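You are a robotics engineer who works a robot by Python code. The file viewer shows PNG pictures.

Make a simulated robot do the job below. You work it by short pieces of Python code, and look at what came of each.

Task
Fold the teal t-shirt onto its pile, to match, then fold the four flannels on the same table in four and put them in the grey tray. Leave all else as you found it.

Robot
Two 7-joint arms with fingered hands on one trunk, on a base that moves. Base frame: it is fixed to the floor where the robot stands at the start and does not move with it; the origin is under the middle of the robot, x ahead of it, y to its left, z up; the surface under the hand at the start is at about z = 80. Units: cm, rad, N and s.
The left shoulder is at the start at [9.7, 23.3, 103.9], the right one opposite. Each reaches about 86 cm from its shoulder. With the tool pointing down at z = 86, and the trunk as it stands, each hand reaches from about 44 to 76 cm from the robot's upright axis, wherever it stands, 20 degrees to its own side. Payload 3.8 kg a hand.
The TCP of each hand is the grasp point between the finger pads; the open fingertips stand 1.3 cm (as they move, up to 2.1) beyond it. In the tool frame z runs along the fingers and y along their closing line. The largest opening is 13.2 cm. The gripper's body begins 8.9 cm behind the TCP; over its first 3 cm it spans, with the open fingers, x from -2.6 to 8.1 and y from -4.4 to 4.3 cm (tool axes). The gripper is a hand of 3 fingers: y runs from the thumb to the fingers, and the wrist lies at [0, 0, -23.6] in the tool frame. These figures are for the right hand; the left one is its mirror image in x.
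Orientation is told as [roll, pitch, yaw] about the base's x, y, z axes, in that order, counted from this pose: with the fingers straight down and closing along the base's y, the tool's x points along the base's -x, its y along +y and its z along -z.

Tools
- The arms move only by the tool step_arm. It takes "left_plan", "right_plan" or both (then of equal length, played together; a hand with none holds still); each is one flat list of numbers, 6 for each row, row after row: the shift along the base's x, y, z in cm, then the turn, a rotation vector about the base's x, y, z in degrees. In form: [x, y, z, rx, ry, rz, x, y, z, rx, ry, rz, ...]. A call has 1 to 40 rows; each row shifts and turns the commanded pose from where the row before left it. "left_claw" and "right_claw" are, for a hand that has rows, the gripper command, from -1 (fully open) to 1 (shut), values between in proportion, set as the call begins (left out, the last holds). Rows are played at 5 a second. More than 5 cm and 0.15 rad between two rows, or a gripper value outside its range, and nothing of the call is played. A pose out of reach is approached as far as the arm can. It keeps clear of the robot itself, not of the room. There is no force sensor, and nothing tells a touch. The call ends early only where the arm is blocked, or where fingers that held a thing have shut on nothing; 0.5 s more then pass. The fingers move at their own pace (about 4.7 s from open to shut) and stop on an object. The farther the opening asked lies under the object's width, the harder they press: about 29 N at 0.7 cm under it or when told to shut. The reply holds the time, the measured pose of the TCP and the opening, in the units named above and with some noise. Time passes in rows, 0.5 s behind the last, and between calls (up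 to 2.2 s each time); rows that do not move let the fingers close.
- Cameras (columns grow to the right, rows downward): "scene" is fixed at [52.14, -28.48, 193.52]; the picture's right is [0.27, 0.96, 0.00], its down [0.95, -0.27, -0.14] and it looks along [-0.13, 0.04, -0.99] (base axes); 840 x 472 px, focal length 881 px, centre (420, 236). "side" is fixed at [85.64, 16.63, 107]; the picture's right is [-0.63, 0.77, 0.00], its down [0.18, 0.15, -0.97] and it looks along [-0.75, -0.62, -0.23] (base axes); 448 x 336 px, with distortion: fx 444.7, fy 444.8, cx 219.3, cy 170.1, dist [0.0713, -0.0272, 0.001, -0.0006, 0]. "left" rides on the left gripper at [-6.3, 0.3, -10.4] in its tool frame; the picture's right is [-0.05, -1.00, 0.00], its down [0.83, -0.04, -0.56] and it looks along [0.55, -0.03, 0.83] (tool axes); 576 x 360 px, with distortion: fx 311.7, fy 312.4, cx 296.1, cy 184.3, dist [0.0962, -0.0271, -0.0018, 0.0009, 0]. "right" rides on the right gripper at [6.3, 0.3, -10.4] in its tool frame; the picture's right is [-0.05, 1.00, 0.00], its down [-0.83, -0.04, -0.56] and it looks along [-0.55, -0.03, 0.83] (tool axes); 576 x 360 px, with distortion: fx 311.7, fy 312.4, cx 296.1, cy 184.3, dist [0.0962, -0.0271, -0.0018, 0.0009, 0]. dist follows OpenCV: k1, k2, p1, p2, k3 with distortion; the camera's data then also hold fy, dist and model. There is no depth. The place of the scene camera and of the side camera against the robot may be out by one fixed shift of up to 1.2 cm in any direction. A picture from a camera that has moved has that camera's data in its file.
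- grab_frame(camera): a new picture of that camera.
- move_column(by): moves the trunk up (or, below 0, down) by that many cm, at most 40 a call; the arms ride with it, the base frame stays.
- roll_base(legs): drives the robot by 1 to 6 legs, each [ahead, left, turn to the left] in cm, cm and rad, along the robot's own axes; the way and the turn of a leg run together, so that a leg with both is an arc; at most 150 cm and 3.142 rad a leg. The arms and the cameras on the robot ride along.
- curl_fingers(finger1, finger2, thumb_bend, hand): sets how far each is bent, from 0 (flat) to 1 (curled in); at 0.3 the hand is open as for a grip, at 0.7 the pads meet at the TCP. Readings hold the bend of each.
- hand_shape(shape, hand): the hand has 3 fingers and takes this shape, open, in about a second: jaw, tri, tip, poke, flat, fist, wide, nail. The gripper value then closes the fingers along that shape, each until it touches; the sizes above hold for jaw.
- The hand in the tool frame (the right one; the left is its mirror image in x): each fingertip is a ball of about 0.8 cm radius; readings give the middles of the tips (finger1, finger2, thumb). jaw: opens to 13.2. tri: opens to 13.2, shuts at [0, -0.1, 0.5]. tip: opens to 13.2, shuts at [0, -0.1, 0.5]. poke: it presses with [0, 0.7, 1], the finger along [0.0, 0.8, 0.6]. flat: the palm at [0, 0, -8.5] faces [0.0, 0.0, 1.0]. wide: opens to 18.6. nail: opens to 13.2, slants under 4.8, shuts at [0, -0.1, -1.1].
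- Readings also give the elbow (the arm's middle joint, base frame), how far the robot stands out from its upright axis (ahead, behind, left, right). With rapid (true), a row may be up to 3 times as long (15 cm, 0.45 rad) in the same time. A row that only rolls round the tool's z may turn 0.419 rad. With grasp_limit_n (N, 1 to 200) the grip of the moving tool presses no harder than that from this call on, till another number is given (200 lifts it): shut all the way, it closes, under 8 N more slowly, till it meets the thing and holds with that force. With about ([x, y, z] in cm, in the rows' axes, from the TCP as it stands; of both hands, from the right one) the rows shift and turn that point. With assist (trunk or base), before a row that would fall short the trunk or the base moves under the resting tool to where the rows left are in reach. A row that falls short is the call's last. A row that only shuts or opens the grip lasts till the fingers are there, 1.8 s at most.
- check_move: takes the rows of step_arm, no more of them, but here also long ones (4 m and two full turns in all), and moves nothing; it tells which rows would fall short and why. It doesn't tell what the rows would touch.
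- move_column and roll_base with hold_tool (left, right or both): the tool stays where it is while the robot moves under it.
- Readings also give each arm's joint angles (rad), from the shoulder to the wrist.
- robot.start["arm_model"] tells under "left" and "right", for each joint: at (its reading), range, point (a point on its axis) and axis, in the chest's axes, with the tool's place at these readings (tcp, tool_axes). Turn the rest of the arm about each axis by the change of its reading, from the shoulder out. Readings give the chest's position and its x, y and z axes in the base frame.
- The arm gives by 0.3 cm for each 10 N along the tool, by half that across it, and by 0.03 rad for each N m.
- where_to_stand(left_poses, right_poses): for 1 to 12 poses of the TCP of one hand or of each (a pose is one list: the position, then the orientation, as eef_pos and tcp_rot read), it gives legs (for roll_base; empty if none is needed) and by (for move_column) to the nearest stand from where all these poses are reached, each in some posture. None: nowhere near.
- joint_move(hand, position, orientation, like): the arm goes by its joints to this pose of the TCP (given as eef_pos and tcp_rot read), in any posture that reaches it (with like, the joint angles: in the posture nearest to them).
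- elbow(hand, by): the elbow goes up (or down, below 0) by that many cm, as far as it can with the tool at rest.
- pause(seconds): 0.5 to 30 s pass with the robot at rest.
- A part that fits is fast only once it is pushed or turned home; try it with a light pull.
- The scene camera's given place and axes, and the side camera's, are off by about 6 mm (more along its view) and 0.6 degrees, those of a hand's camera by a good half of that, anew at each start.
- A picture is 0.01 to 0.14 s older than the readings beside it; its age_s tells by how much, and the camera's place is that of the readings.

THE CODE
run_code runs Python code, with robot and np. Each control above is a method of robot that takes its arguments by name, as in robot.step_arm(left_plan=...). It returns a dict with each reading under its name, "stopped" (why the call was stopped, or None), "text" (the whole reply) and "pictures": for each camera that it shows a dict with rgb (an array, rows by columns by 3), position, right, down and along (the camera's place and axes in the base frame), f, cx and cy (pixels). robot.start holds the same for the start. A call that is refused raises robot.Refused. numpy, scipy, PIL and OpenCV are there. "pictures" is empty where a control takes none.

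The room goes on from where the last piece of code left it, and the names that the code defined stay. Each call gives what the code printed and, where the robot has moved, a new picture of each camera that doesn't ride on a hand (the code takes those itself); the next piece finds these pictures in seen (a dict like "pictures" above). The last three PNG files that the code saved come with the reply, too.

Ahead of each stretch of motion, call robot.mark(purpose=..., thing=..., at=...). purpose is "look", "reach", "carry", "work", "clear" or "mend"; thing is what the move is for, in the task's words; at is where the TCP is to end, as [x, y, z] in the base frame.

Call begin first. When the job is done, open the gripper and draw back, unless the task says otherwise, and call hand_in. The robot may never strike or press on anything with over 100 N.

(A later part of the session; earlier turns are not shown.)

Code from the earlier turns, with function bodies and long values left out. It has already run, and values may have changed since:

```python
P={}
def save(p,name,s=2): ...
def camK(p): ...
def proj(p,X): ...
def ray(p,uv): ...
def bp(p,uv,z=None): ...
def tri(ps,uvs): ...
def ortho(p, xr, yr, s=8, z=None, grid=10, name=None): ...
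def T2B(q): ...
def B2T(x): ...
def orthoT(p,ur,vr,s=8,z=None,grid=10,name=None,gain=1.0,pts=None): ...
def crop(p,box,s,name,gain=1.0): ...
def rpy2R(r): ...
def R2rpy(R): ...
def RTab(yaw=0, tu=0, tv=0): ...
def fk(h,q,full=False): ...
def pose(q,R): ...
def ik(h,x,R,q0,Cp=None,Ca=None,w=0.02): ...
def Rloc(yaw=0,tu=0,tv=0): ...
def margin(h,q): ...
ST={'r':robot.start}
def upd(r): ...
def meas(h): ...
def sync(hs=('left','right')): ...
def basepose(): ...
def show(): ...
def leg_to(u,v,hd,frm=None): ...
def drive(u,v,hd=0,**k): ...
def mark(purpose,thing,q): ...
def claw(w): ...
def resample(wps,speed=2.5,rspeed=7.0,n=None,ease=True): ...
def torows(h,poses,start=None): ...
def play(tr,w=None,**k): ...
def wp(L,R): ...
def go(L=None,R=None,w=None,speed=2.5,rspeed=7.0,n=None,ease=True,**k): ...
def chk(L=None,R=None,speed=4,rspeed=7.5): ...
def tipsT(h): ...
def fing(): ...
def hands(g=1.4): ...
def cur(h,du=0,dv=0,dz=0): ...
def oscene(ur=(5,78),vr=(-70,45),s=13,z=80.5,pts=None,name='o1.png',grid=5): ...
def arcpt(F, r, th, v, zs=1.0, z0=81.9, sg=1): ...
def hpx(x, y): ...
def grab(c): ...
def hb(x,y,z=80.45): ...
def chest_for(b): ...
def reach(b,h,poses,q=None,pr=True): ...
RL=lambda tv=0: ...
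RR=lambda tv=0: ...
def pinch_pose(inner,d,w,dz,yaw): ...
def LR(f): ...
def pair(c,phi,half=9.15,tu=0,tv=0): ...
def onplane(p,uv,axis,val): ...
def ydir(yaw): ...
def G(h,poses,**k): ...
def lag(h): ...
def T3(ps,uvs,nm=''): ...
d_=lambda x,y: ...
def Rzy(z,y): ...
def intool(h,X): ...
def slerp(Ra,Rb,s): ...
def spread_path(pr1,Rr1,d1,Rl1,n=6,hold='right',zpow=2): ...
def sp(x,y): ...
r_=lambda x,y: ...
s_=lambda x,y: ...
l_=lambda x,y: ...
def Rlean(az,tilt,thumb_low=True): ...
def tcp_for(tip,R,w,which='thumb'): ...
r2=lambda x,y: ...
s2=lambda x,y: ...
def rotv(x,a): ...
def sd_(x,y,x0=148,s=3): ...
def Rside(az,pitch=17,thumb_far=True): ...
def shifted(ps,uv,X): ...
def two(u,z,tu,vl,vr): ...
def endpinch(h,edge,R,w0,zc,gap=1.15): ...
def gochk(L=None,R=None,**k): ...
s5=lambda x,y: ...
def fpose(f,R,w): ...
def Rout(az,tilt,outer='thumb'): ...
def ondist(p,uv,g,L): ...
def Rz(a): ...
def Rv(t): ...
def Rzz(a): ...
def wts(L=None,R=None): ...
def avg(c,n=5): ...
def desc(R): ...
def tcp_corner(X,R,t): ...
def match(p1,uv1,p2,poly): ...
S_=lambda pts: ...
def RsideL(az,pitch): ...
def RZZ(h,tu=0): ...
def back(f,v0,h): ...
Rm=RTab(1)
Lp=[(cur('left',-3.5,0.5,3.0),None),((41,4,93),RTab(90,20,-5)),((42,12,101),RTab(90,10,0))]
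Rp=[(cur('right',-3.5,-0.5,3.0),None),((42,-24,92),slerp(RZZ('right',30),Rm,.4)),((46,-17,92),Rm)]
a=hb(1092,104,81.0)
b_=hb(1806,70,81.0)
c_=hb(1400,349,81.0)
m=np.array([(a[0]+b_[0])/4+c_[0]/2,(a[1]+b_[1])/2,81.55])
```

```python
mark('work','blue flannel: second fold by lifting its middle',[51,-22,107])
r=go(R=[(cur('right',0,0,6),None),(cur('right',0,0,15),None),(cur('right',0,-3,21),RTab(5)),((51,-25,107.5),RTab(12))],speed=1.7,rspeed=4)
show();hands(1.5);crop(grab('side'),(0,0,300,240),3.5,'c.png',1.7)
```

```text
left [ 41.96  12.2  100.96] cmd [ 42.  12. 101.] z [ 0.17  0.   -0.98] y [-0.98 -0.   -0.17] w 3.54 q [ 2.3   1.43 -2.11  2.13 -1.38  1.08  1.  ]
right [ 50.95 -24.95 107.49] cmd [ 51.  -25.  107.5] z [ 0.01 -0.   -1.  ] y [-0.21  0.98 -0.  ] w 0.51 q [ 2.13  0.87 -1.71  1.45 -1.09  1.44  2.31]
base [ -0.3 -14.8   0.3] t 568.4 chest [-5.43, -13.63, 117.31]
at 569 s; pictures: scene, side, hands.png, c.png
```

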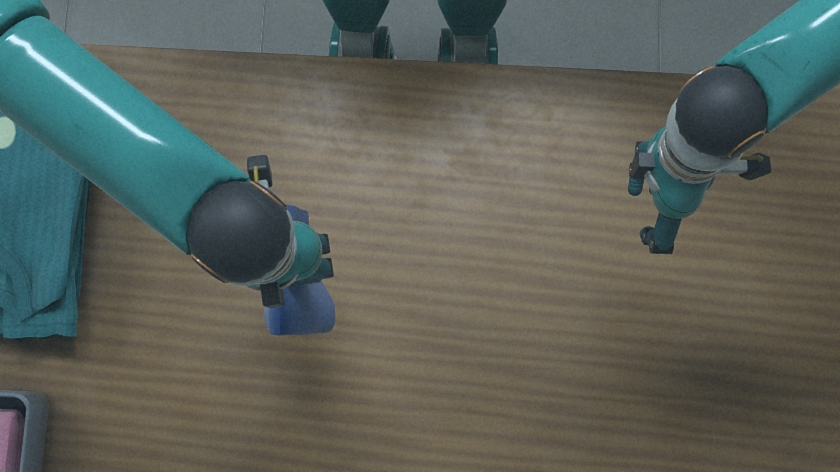

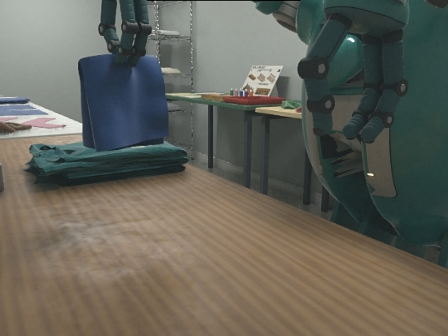

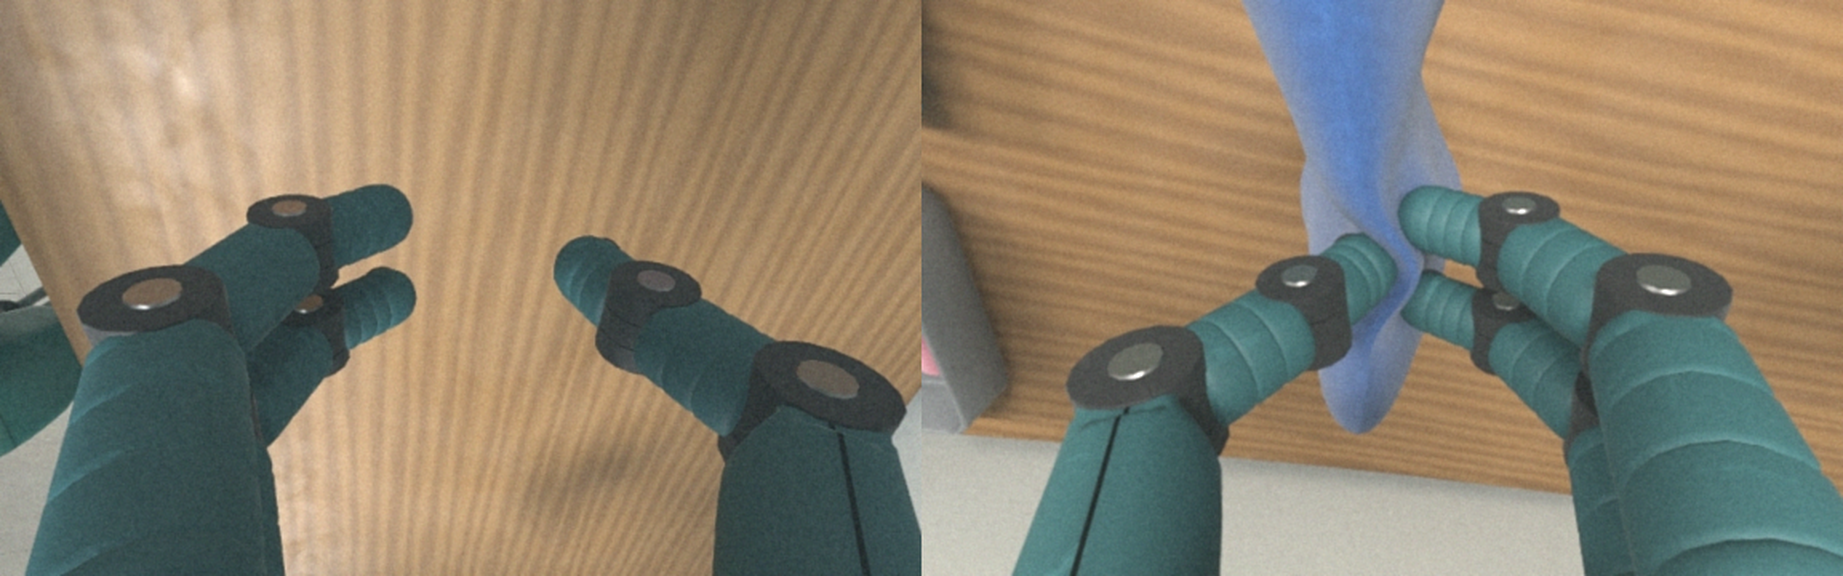

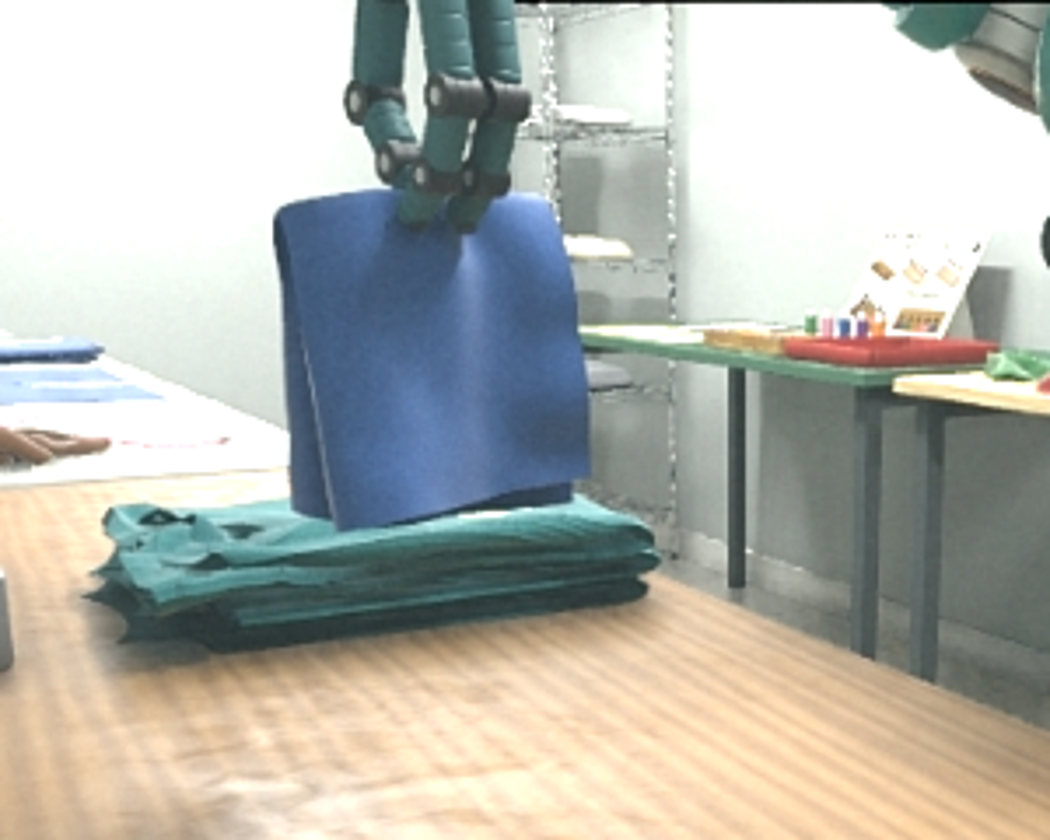

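```python
mark('carry','blue flannel to the grey tray',[54,-68,107])
r=drive(2,-66.5,10);print(r['stopped'])
show();hands(1.5)
orthoT(P['right'],(55,100),(-110,-50),s=18,z=86.4,name='o1.png',gain=1.6,grid=5)
```

```text
None
left [ 39.15 -32.57 100.94] cmd [ 39.15 -32.57 100.94] z [ 0.17  0.03 -0.98] y [-0.97 -0.17 -0.17] w 3.54 q [ 2.3   1.43 -2.11  2.13 -1.38  1.08  1.  ]
right [ 54.38 -67.64 107.44] cmd [ 54.38 -67.64 107.44] z [ 0.01  0.   -1.  ] y [-0.37  0.93 -0.  ] w 0.48 q [ 2.13  0.87 -1.71  1.45 -1.09  1.44  2.31]
base [  2.4 -66.2  10.1] t 574.2 chest [-19.69, -63.37, 117.31]
at 575 s; pictures: scene, side, hands.png, o1.png
```

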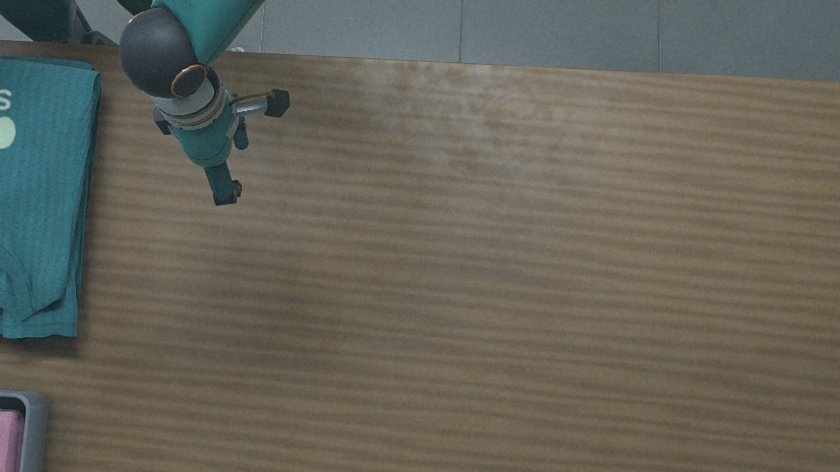

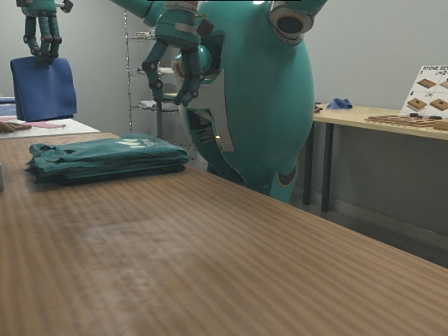

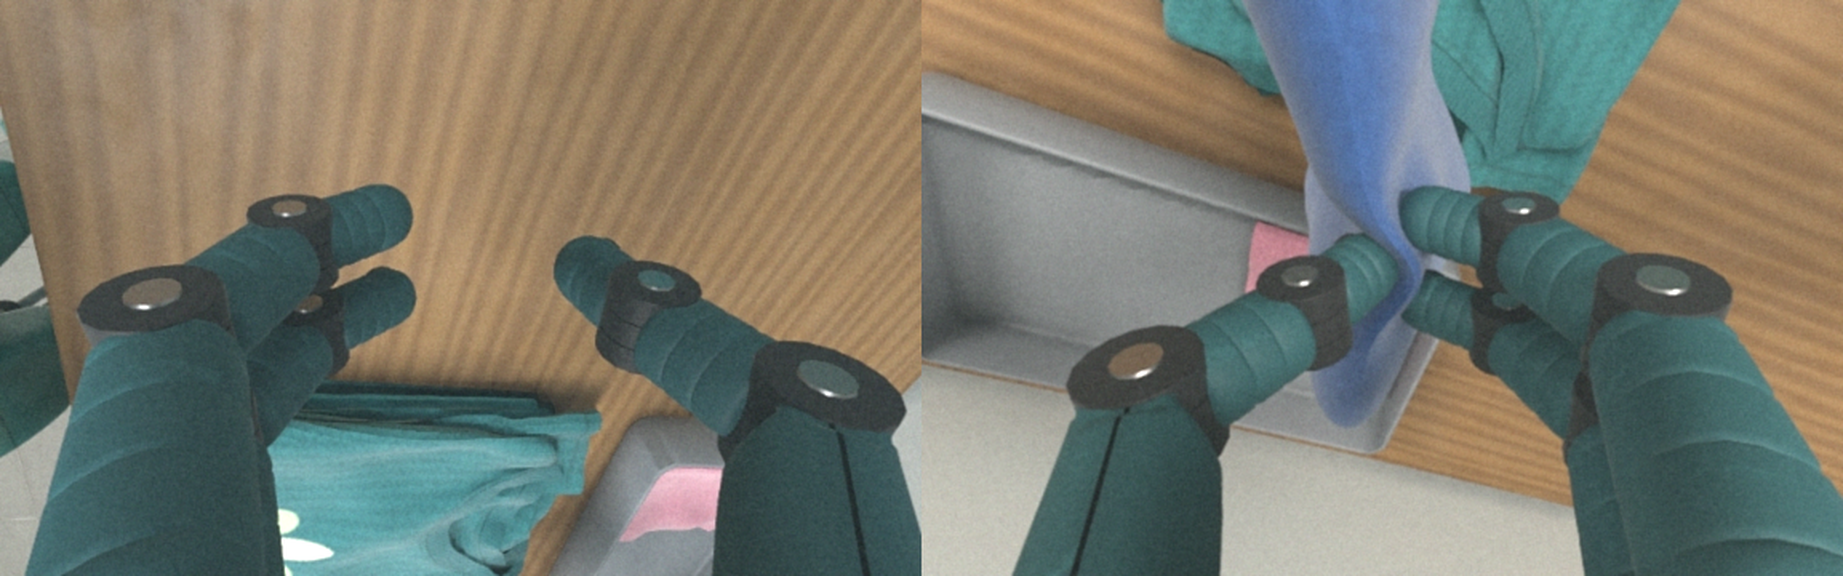

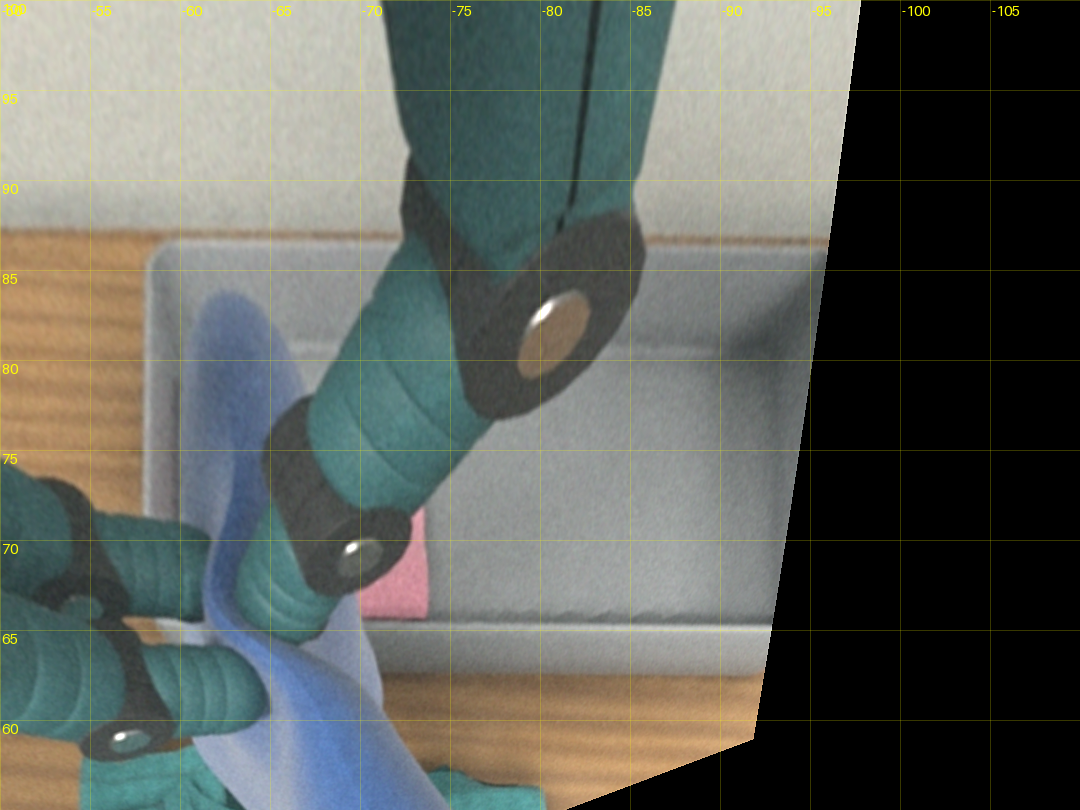

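```python
vt=-86.0
mark('carry','blue flannel into the grey tray',[71.5,vt,87.5])
r=gochk(R=[((63,-78,106),RTab(55,10)),((71,-84.5,102.5),RTab(84,24)),((75.5,vt,98.5),RTab(90,32)),((77.5,vt,95.6),RTab(90,35)),((82.5,vt,94.9),RTab(90,38))],speed=1.7,rspeed=4.2)
show();hands(1.6)
orthoT(P['right'],(55,100),(-105,-60),s=18,z=81.5,name='o1.png',gain=1.6,grid=5)
```

```text
every row is in reach
right fingertips at the last pose, as now bent (base frame): [[49.9, -108.8, 94.1], [50.7, -106.6, 94.2], [51.5, -108.1, 95.3]]
left [ 39.08 -32.49 100.95] cmd [ 39.15 -32.57 100.94] z [ 0.17  0.03 -0.98] y [-0.97 -0.17 -0.17] w 3.54 q [ 2.3   1.43 -2.11  2.13 -1.38  1.08  1.  ]
right [ 82.36 -85.89  94.89] cmd [ 82.5 -86.   94.9] z [ 0.62 -0.01 -0.79] y [-0.79 -0.   -0.62] w 0.48 q [ 1.68  0.9  -1.71  0.94 -1.7   0.75  0.77]
base [  2.4 -66.2  10.1] t 581.2 chest [-19.73, -63.27, 117.33]
at 582 s; pictures: scene, side, hands.png, o1.png
```

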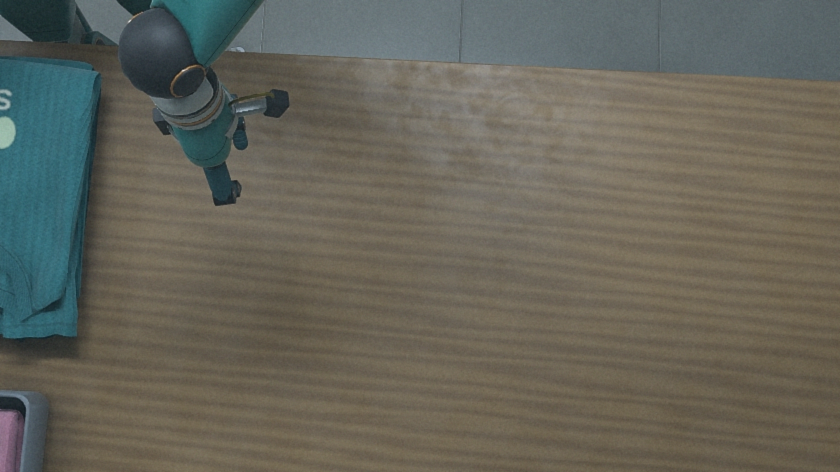

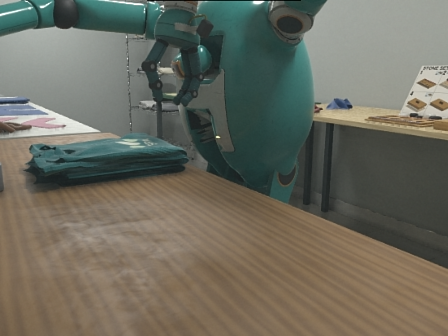

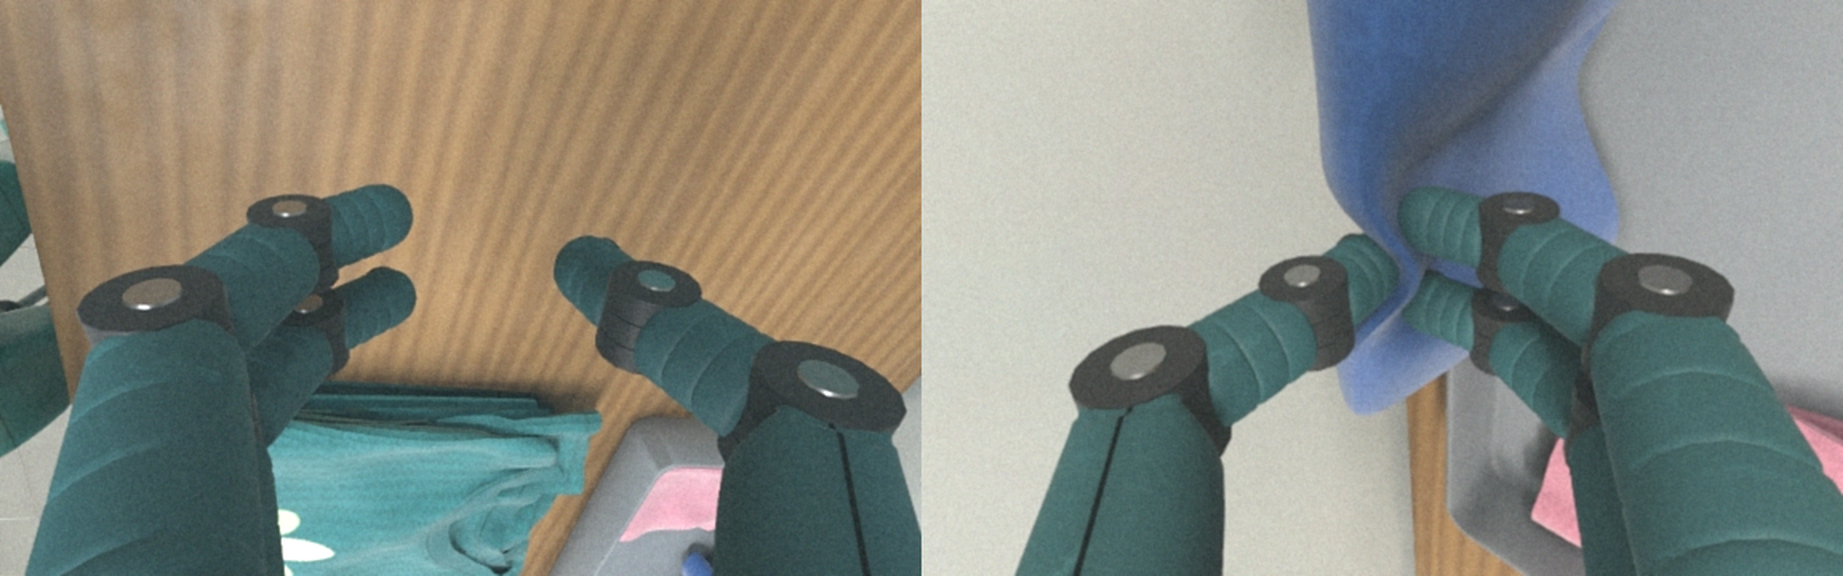

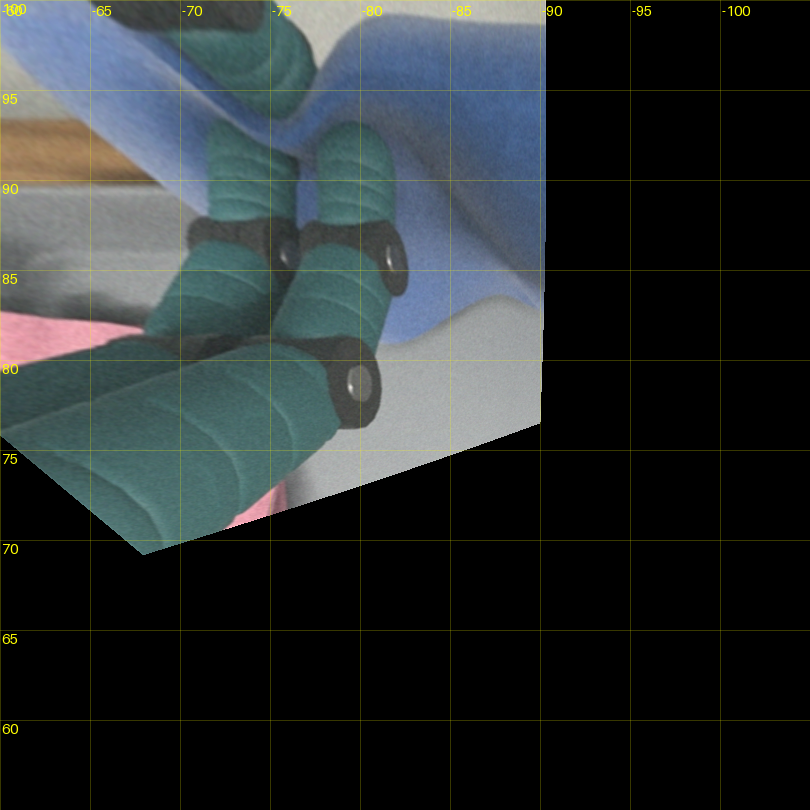

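```python
r=gochk(R=[((83.6,vt,94.4),RTab(90,38)),((82.3,vt,92.6),RTab(90,39)),((77.7,vt,89.9),RTab(90,39)),((73.5,vt,87.7),RTab(90,37)),((71.1,vt,87.5),RTab(90,36))],speed=1.2,rspeed=4)
show();hands(1.7)
orthoT(P['right'],(55,100),(-105,-60),s=18,z=82,name='o1.png',gain=1.6,grid=5)
```

```text
every row is in reach
right fingertips at the last pose, as now bent (base frame): [[39.1, -105.1, 86.8], [39.9, -102.9, 86.8], [40.6, -104.4, 87.9]]
left [ 39.08 -32.49 100.94] cmd [ 39.15 -32.57 100.94] z [ 0.17  0.03 -0.98] y [-0.97 -0.17 -0.17] w 3.54 q [ 2.3   1.43 -2.11  2.13 -1.38  1.08  1.  ]
right [ 71.05 -85.93  87.46] cmd [ 71.1 -86.   87.5] z [ 0.59 -0.   -0.81] y [-0.81 -0.   -0.59] w 0.48 q [ 1.66  1.11 -1.85  1.54 -2.14  0.74  1.38]
base [  2.4 -66.2  10.1] t 585.9 chest [-19.75, -63.26, 117.35]
at 586 s; pictures: scene, side, hands.png, o1.png
```

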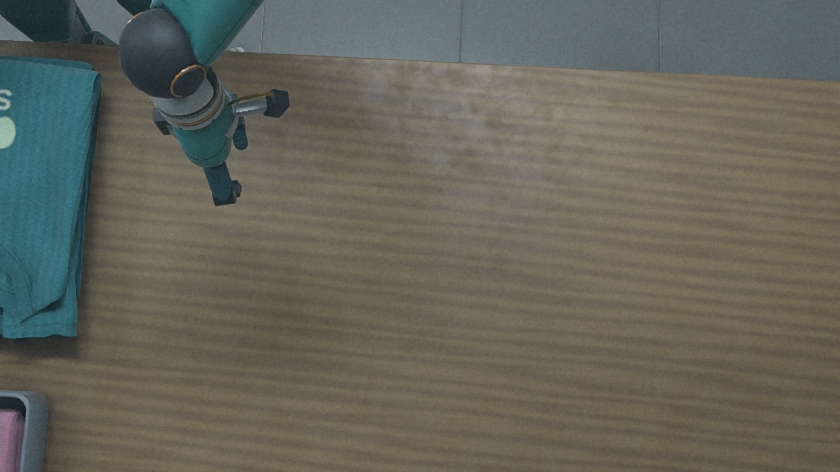

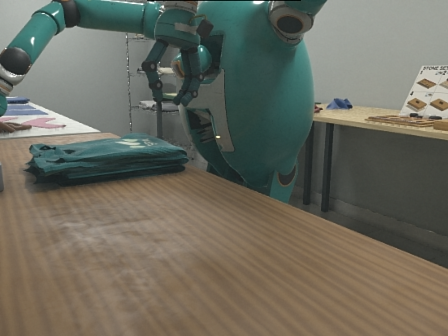

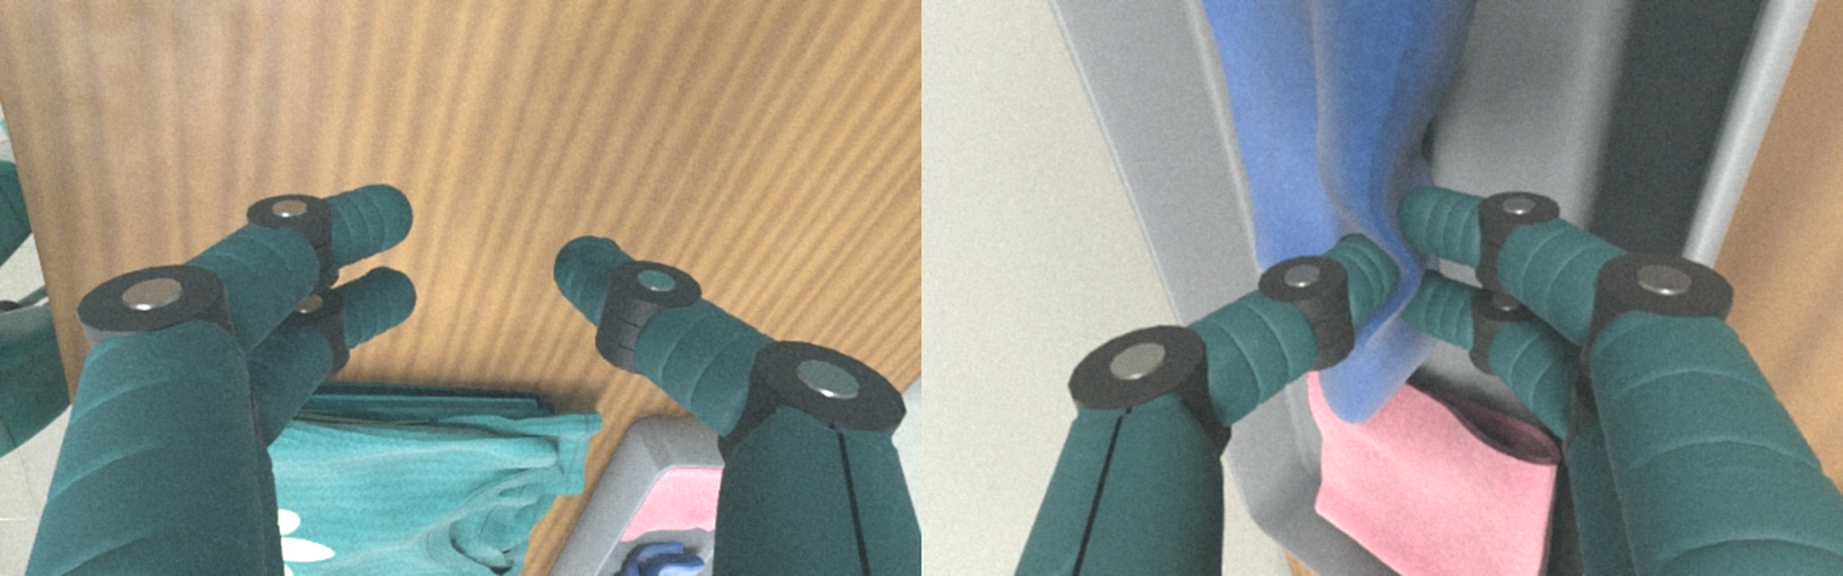

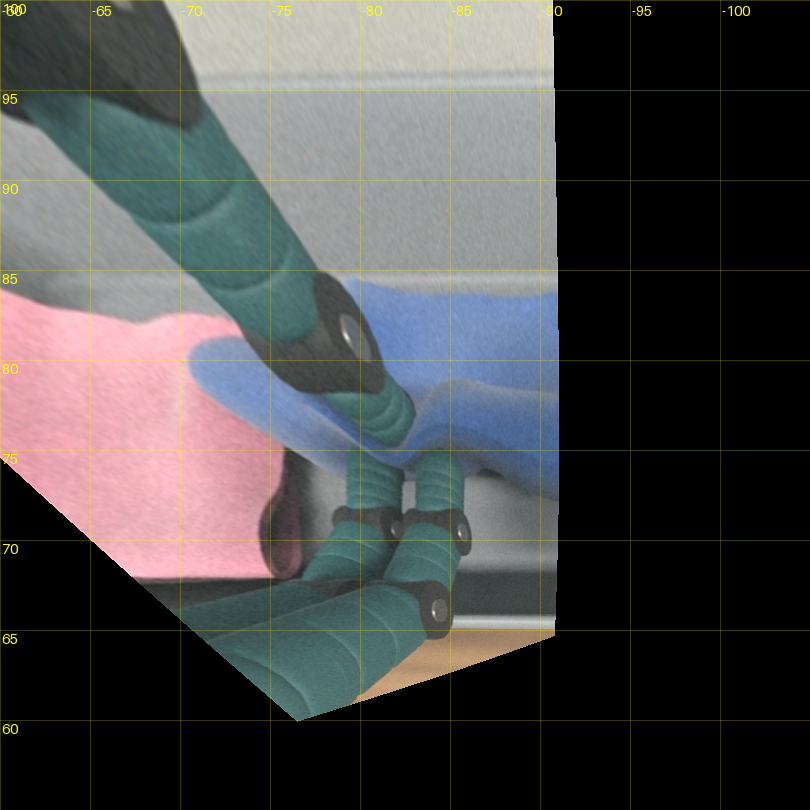

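```python
mark('clear','blue flannel',[68,-90,103])
Rt=RTab(90,36);yd=B2T(Rt[:,1]);zd=B2T(Rt[:,2])
p=cur('right')-yd*1.0
r=go(R=[(p,None)],w=3.0,n=6,ease=False)
r=gochk(R=[(p-zd*4+[0.5,0,1],None),((68,-90,104),RTab(90,16))],speed=2.0,rspeed=4)
show();hands(1.5)
orthoT(P['right'],(55,100),(-100,-55),s=18,z=82,name='o1.png',gain=1.5,grid=5)
```

```text
every row is in reach
right fingertips at the last pose, as now bent (base frame): [[33.2, -107.4, 102.9], [34.0, -105.1, 102.9], [37.8, -107.7, 104.3]]
left [ 39.08 -32.49 100.94] cmd [ 39.15 -32.57 100.94] z [ 0.17  0.03 -0.98] y [-0.97 -0.17 -0.17] w 3.54 q [ 2.3   1.43 -2.11  2.13 -1.38  1.08  1.  ]
right [ 67.9  -89.92 104.02] cmd [ 68. -90. 104.] z [ 0.28 -0.   -0.96] y [-0.96 -0.   -0.28] w 3.03 q [ 1.92  1.24 -1.72  1.37 -1.38  1.23  0.68]
base [  2.4 -66.2  10.1] t 590.1 chest [-19.73, -63.27, 117.33]
at 590 s; pictures: scene, side, hands.png, o1.png
```

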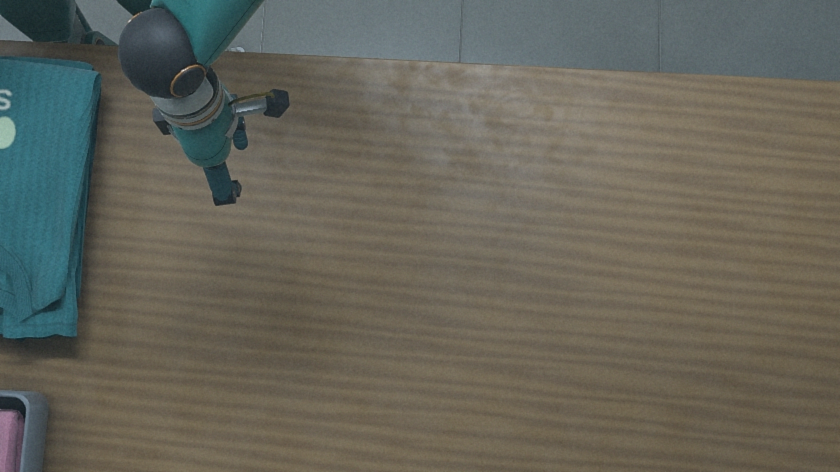

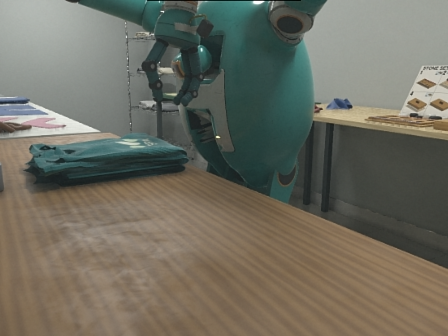

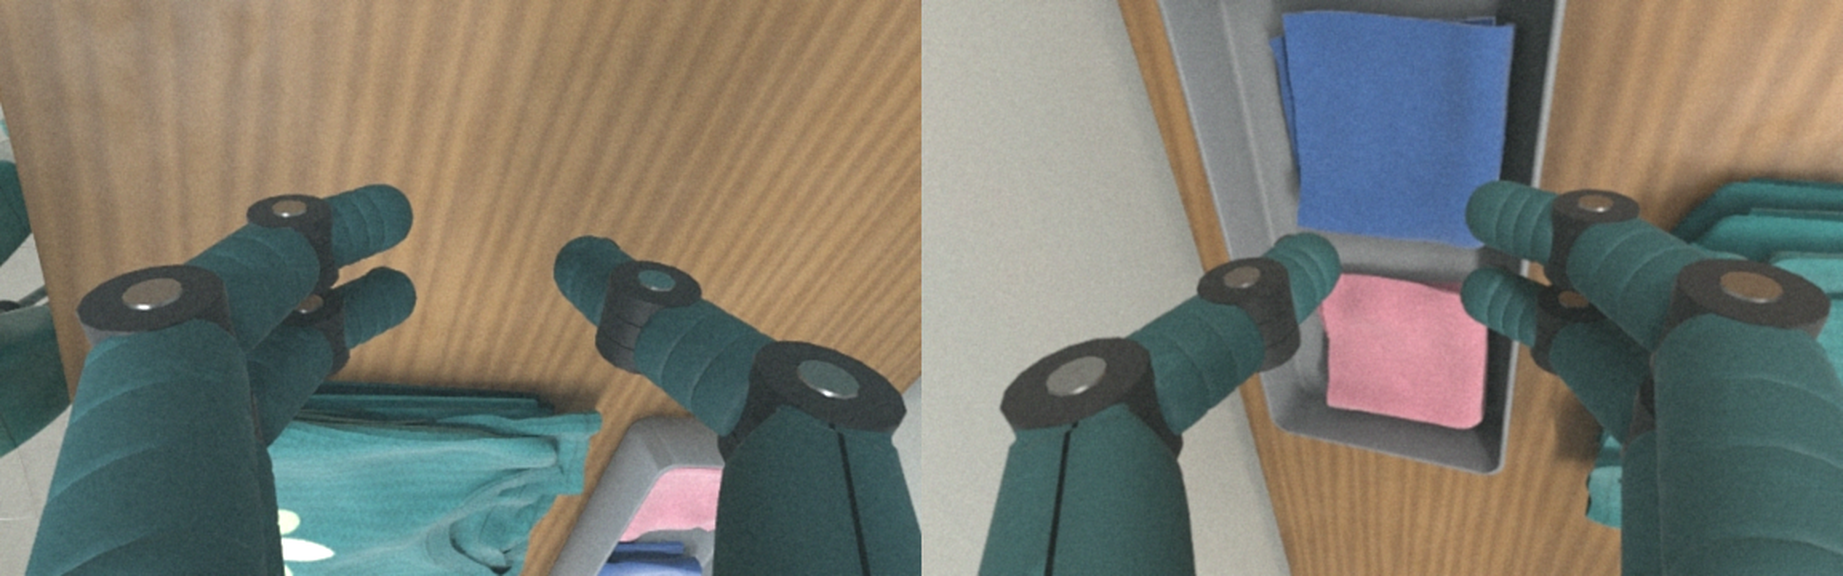

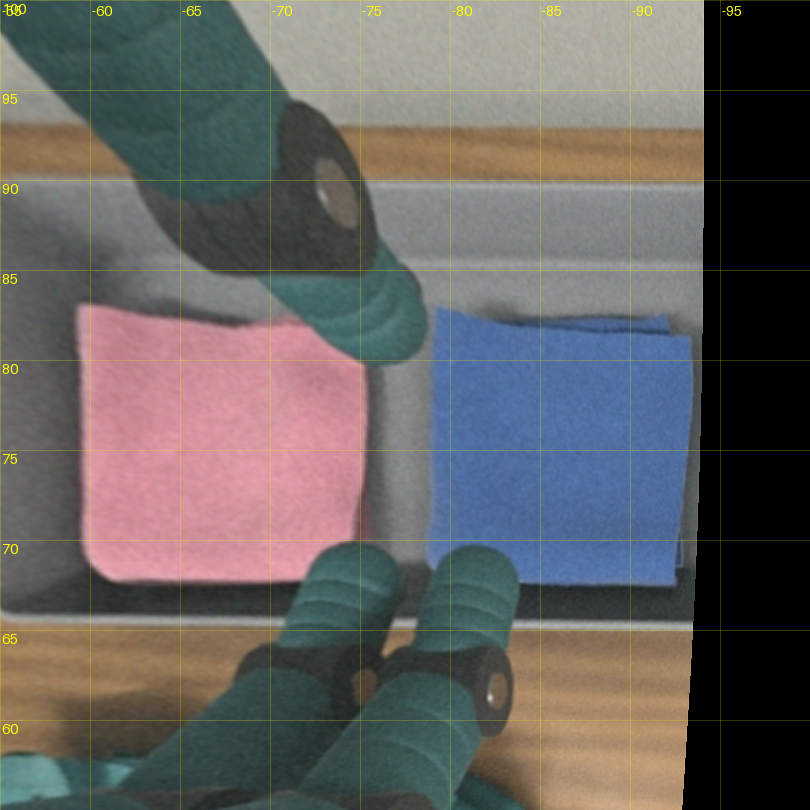

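```python
def rel(b,x,y,z):
    a=np.radians(b[2]);return np.array([b[0]+x*np.cos(a)-y*np.sin(a),b[1]+x*np.sin(a)+y*np.cos(a),z])
b=basepose();Q=Rz(b[2])
mark('reach','white flannel',[52,53,101])
Lp=[(rel(b,47,26.5,101),Q@RTab(0,3)),(rel(b,52,26,101),Q@RTab(-90))]
Rp=[(rel(b,53,-30,105),Q@RTab(85,10,5)),(rel(b,46,-25,106),Q@RTab(90,5,15))]
r=gochk(Lp,Rp,w={'left':9,'right':4.5},speed=3,rspeed=8)
if r is not None and not r.get('stopped'):
    r=drive(0,27,0);print(r['stopped'])
show();print(B2T(np.array(ST['r']['left_elbow'])))
a=avg('left');crop(a,(0,0,576,360),2.6,'c3.png',1.4)
orthoT(P['left'],(20,85),(45,85),s=18,z=81,name='o1.png',gain=1.3,grid=5)
```

```text
every row is in reach
left fingertips at the last pose, as now bent (base frame): [[38.8, -47.1, 100.5], [39.1, -44.7, 100.5], [33.7, -45.1, 100.6]]
right fingertips at the last pose, as now bent (base frame): [[20.4, -95.5, 105.1], [20.8, -93.3, 105.8], [25.2, -95.2, 105.9]]
None
left [ 49.77  56.   101.01] cmd [ 49.77  56.   101.01] z [ 0. -0. -1.] y [1.   0.02 0.  ] w 8.97 q [ 1.96  1.15 -1.75  1.53 -1.2   1.36 -2.46]
right [ 44.9    4.91 105.94] cmd [ 44.9    4.91 105.94] z [ 0.08  0.26 -0.96] y [-1.    0.   -0.09] w 4.47 q [ 1.96  1.47 -1.64  1.85 -1.1   1.24  0.73]
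base [-2.1 28.7  1.4] t 604.5 chest [6.9, 28.09, 117.38]
[ 24.85371376  71.97053086 129.69      ]
at 605 s; pictures: scene, side, c3.png, o1.png
```

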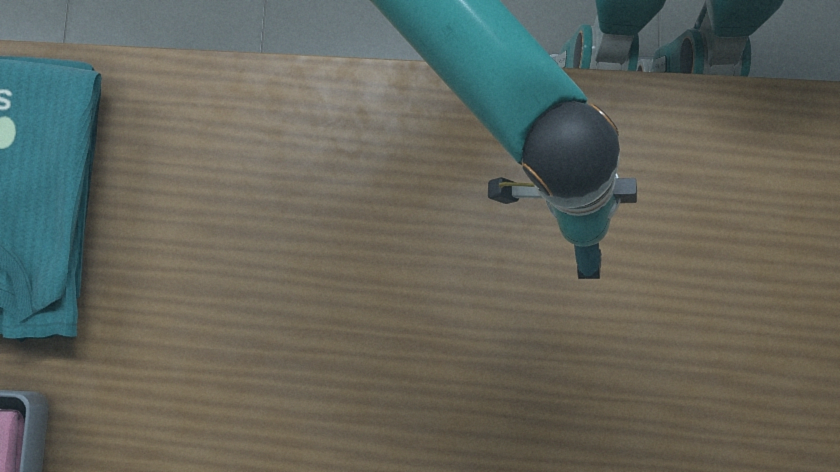

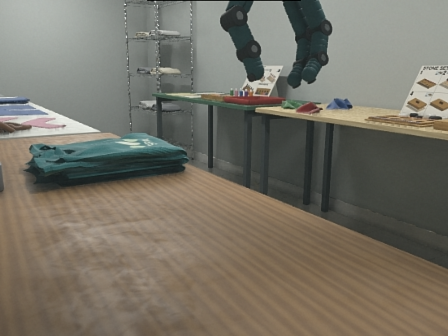

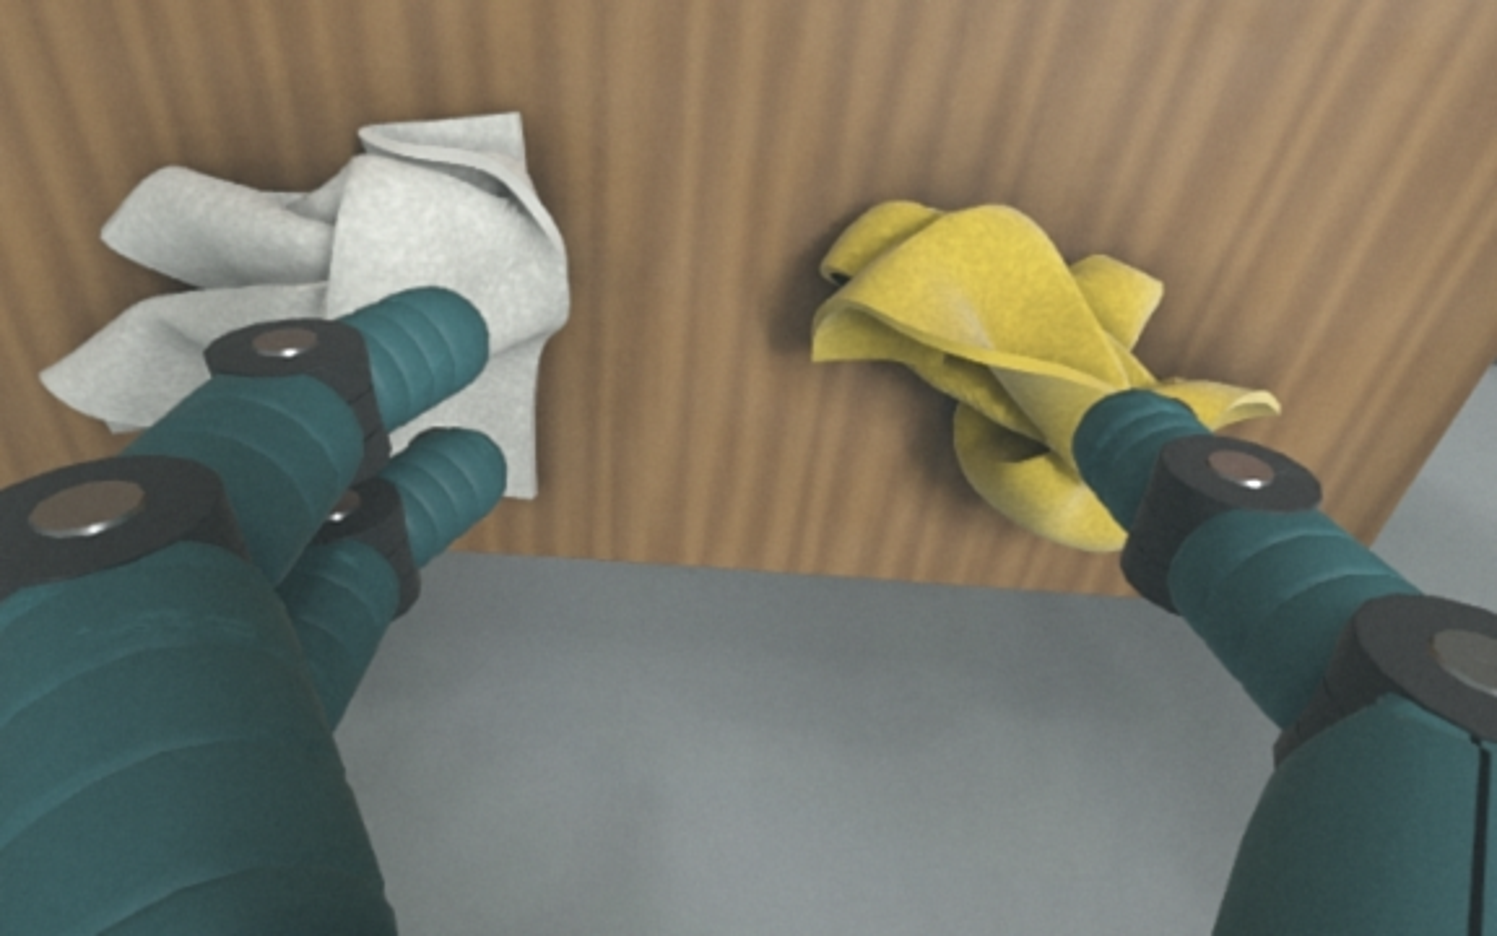

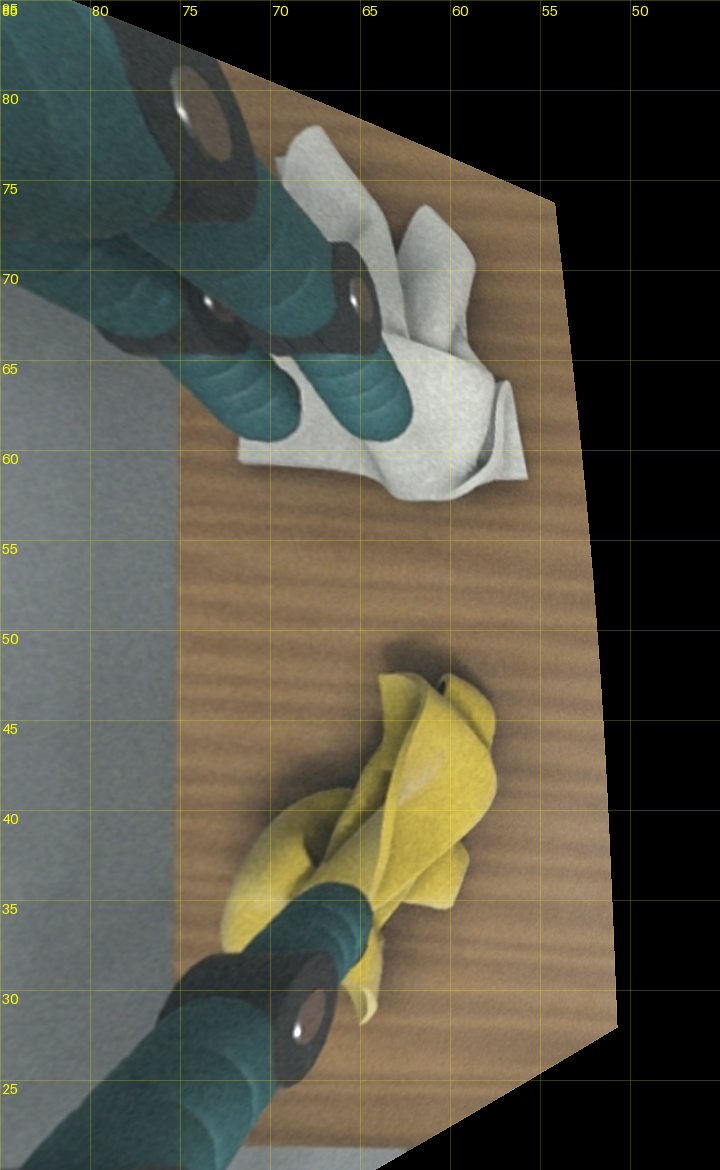

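```python
PW0=dict(P['left'])
Rw=RTab(-90,4)
mark('reach','corner of the white flannel',[60.5,69.5,81.6])
r=gochk(L=[((57,64,93),Rw),((59.5,68.5,87),Rw)],w=3.6,speed=2.2)
show();print(B2T(np.array(ST['r']['left_elbow'])))
a=avg('left',3);crop(a,(0,0,576,360),2.6,'c3.png',1.3)
orthoT(P['left'],(50,75),(55,80),s=30,z=80.6,name='o1.png',gain=1.3,grid=2)
```

```text
every row is in reach
left fingertips at the last pose, as now bent (base frame): [[82.9, 43.0, 86.8], [83.7, 45.3, 86.9], [73.2, 47.6, 86.2]]
left [59.47 68.52 86.95] cmd [59.5 68.5 87. ] z [ 0.07 -0.   -1.  ] y [1.   0.   0.07] w 3.54 q [ 1.56  0.93 -1.63  0.8  -1.27  1.22 -3.01]
right [ 44.88   4.95 105.93] cmd [ 44.9    4.91 105.94] z [ 0.08  0.25 -0.96] y [-1.    0.   -0.09] w 4.47 q [ 1.96  1.47 -1.64  1.85 -1.1   1.24  0.72]
base [-2.1 28.7  1.4] t 607.7 chest [6.83, 28.15, 117.44]
[ 28.85334982  69.4183139  117.9       ]
at 608 s; pictures: scene, side, c3.png, o1.png
```

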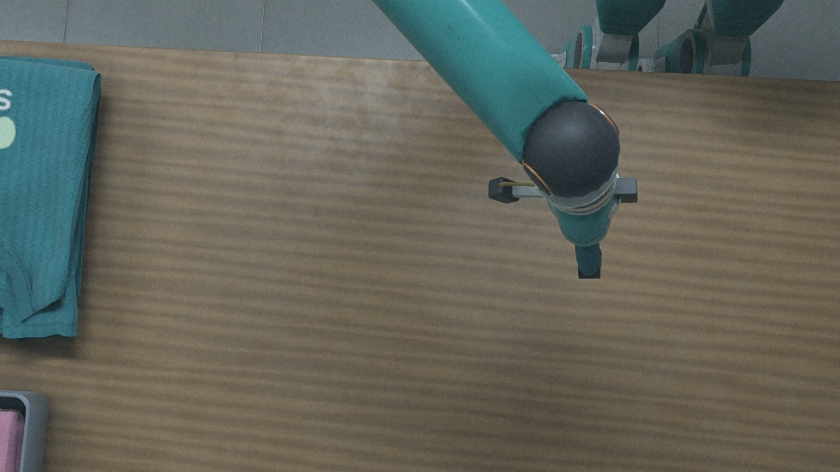

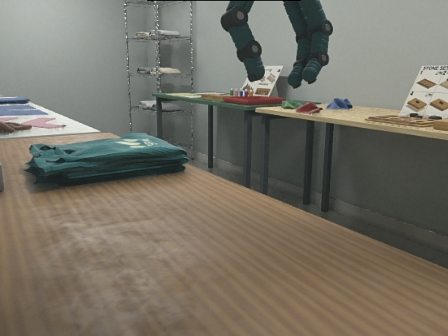

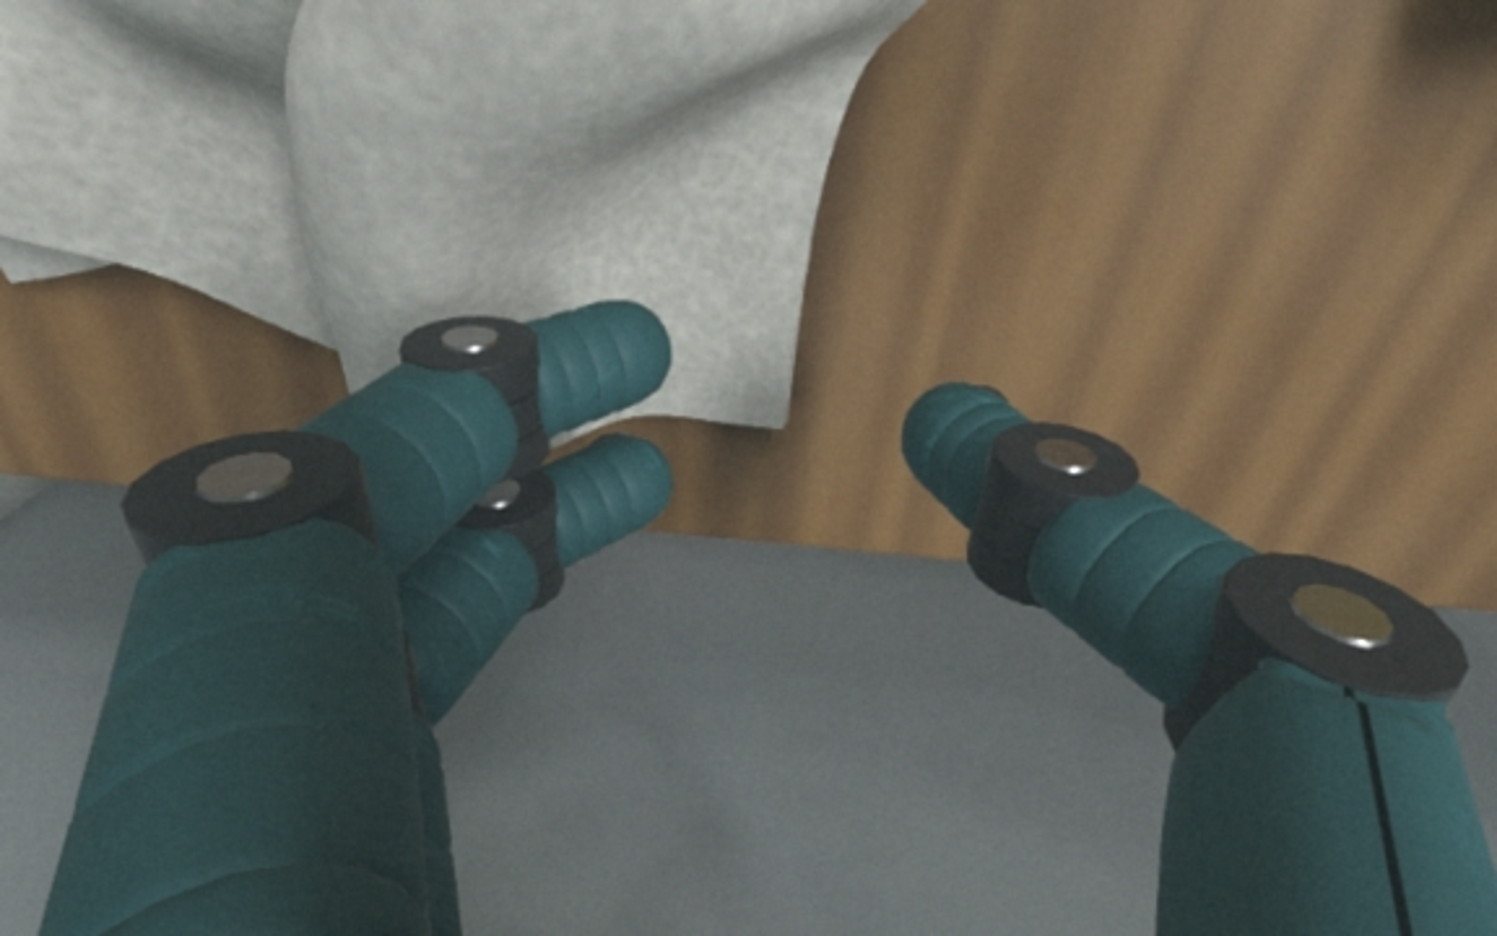

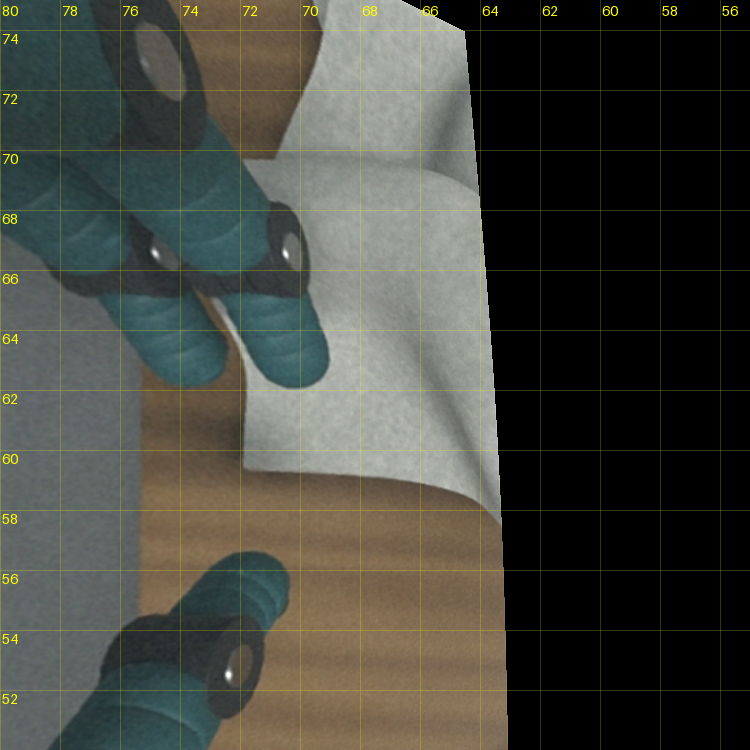

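```python
crop(PW0,(180,160,240,210),12,'c.png',1.4);crop(a,(270,135,330,185),12,'c2.png',1.4)
T3([PW0,P['left']],[(535.5/2.6-.5,498/2.6-.5),(787/2.6-.5,429/2.6-.5)],'corner')
```

```text
corner [59.3 71.6 81.1] [0.02 0.02]
at 608 s; pictures: c.png, c2.png
```

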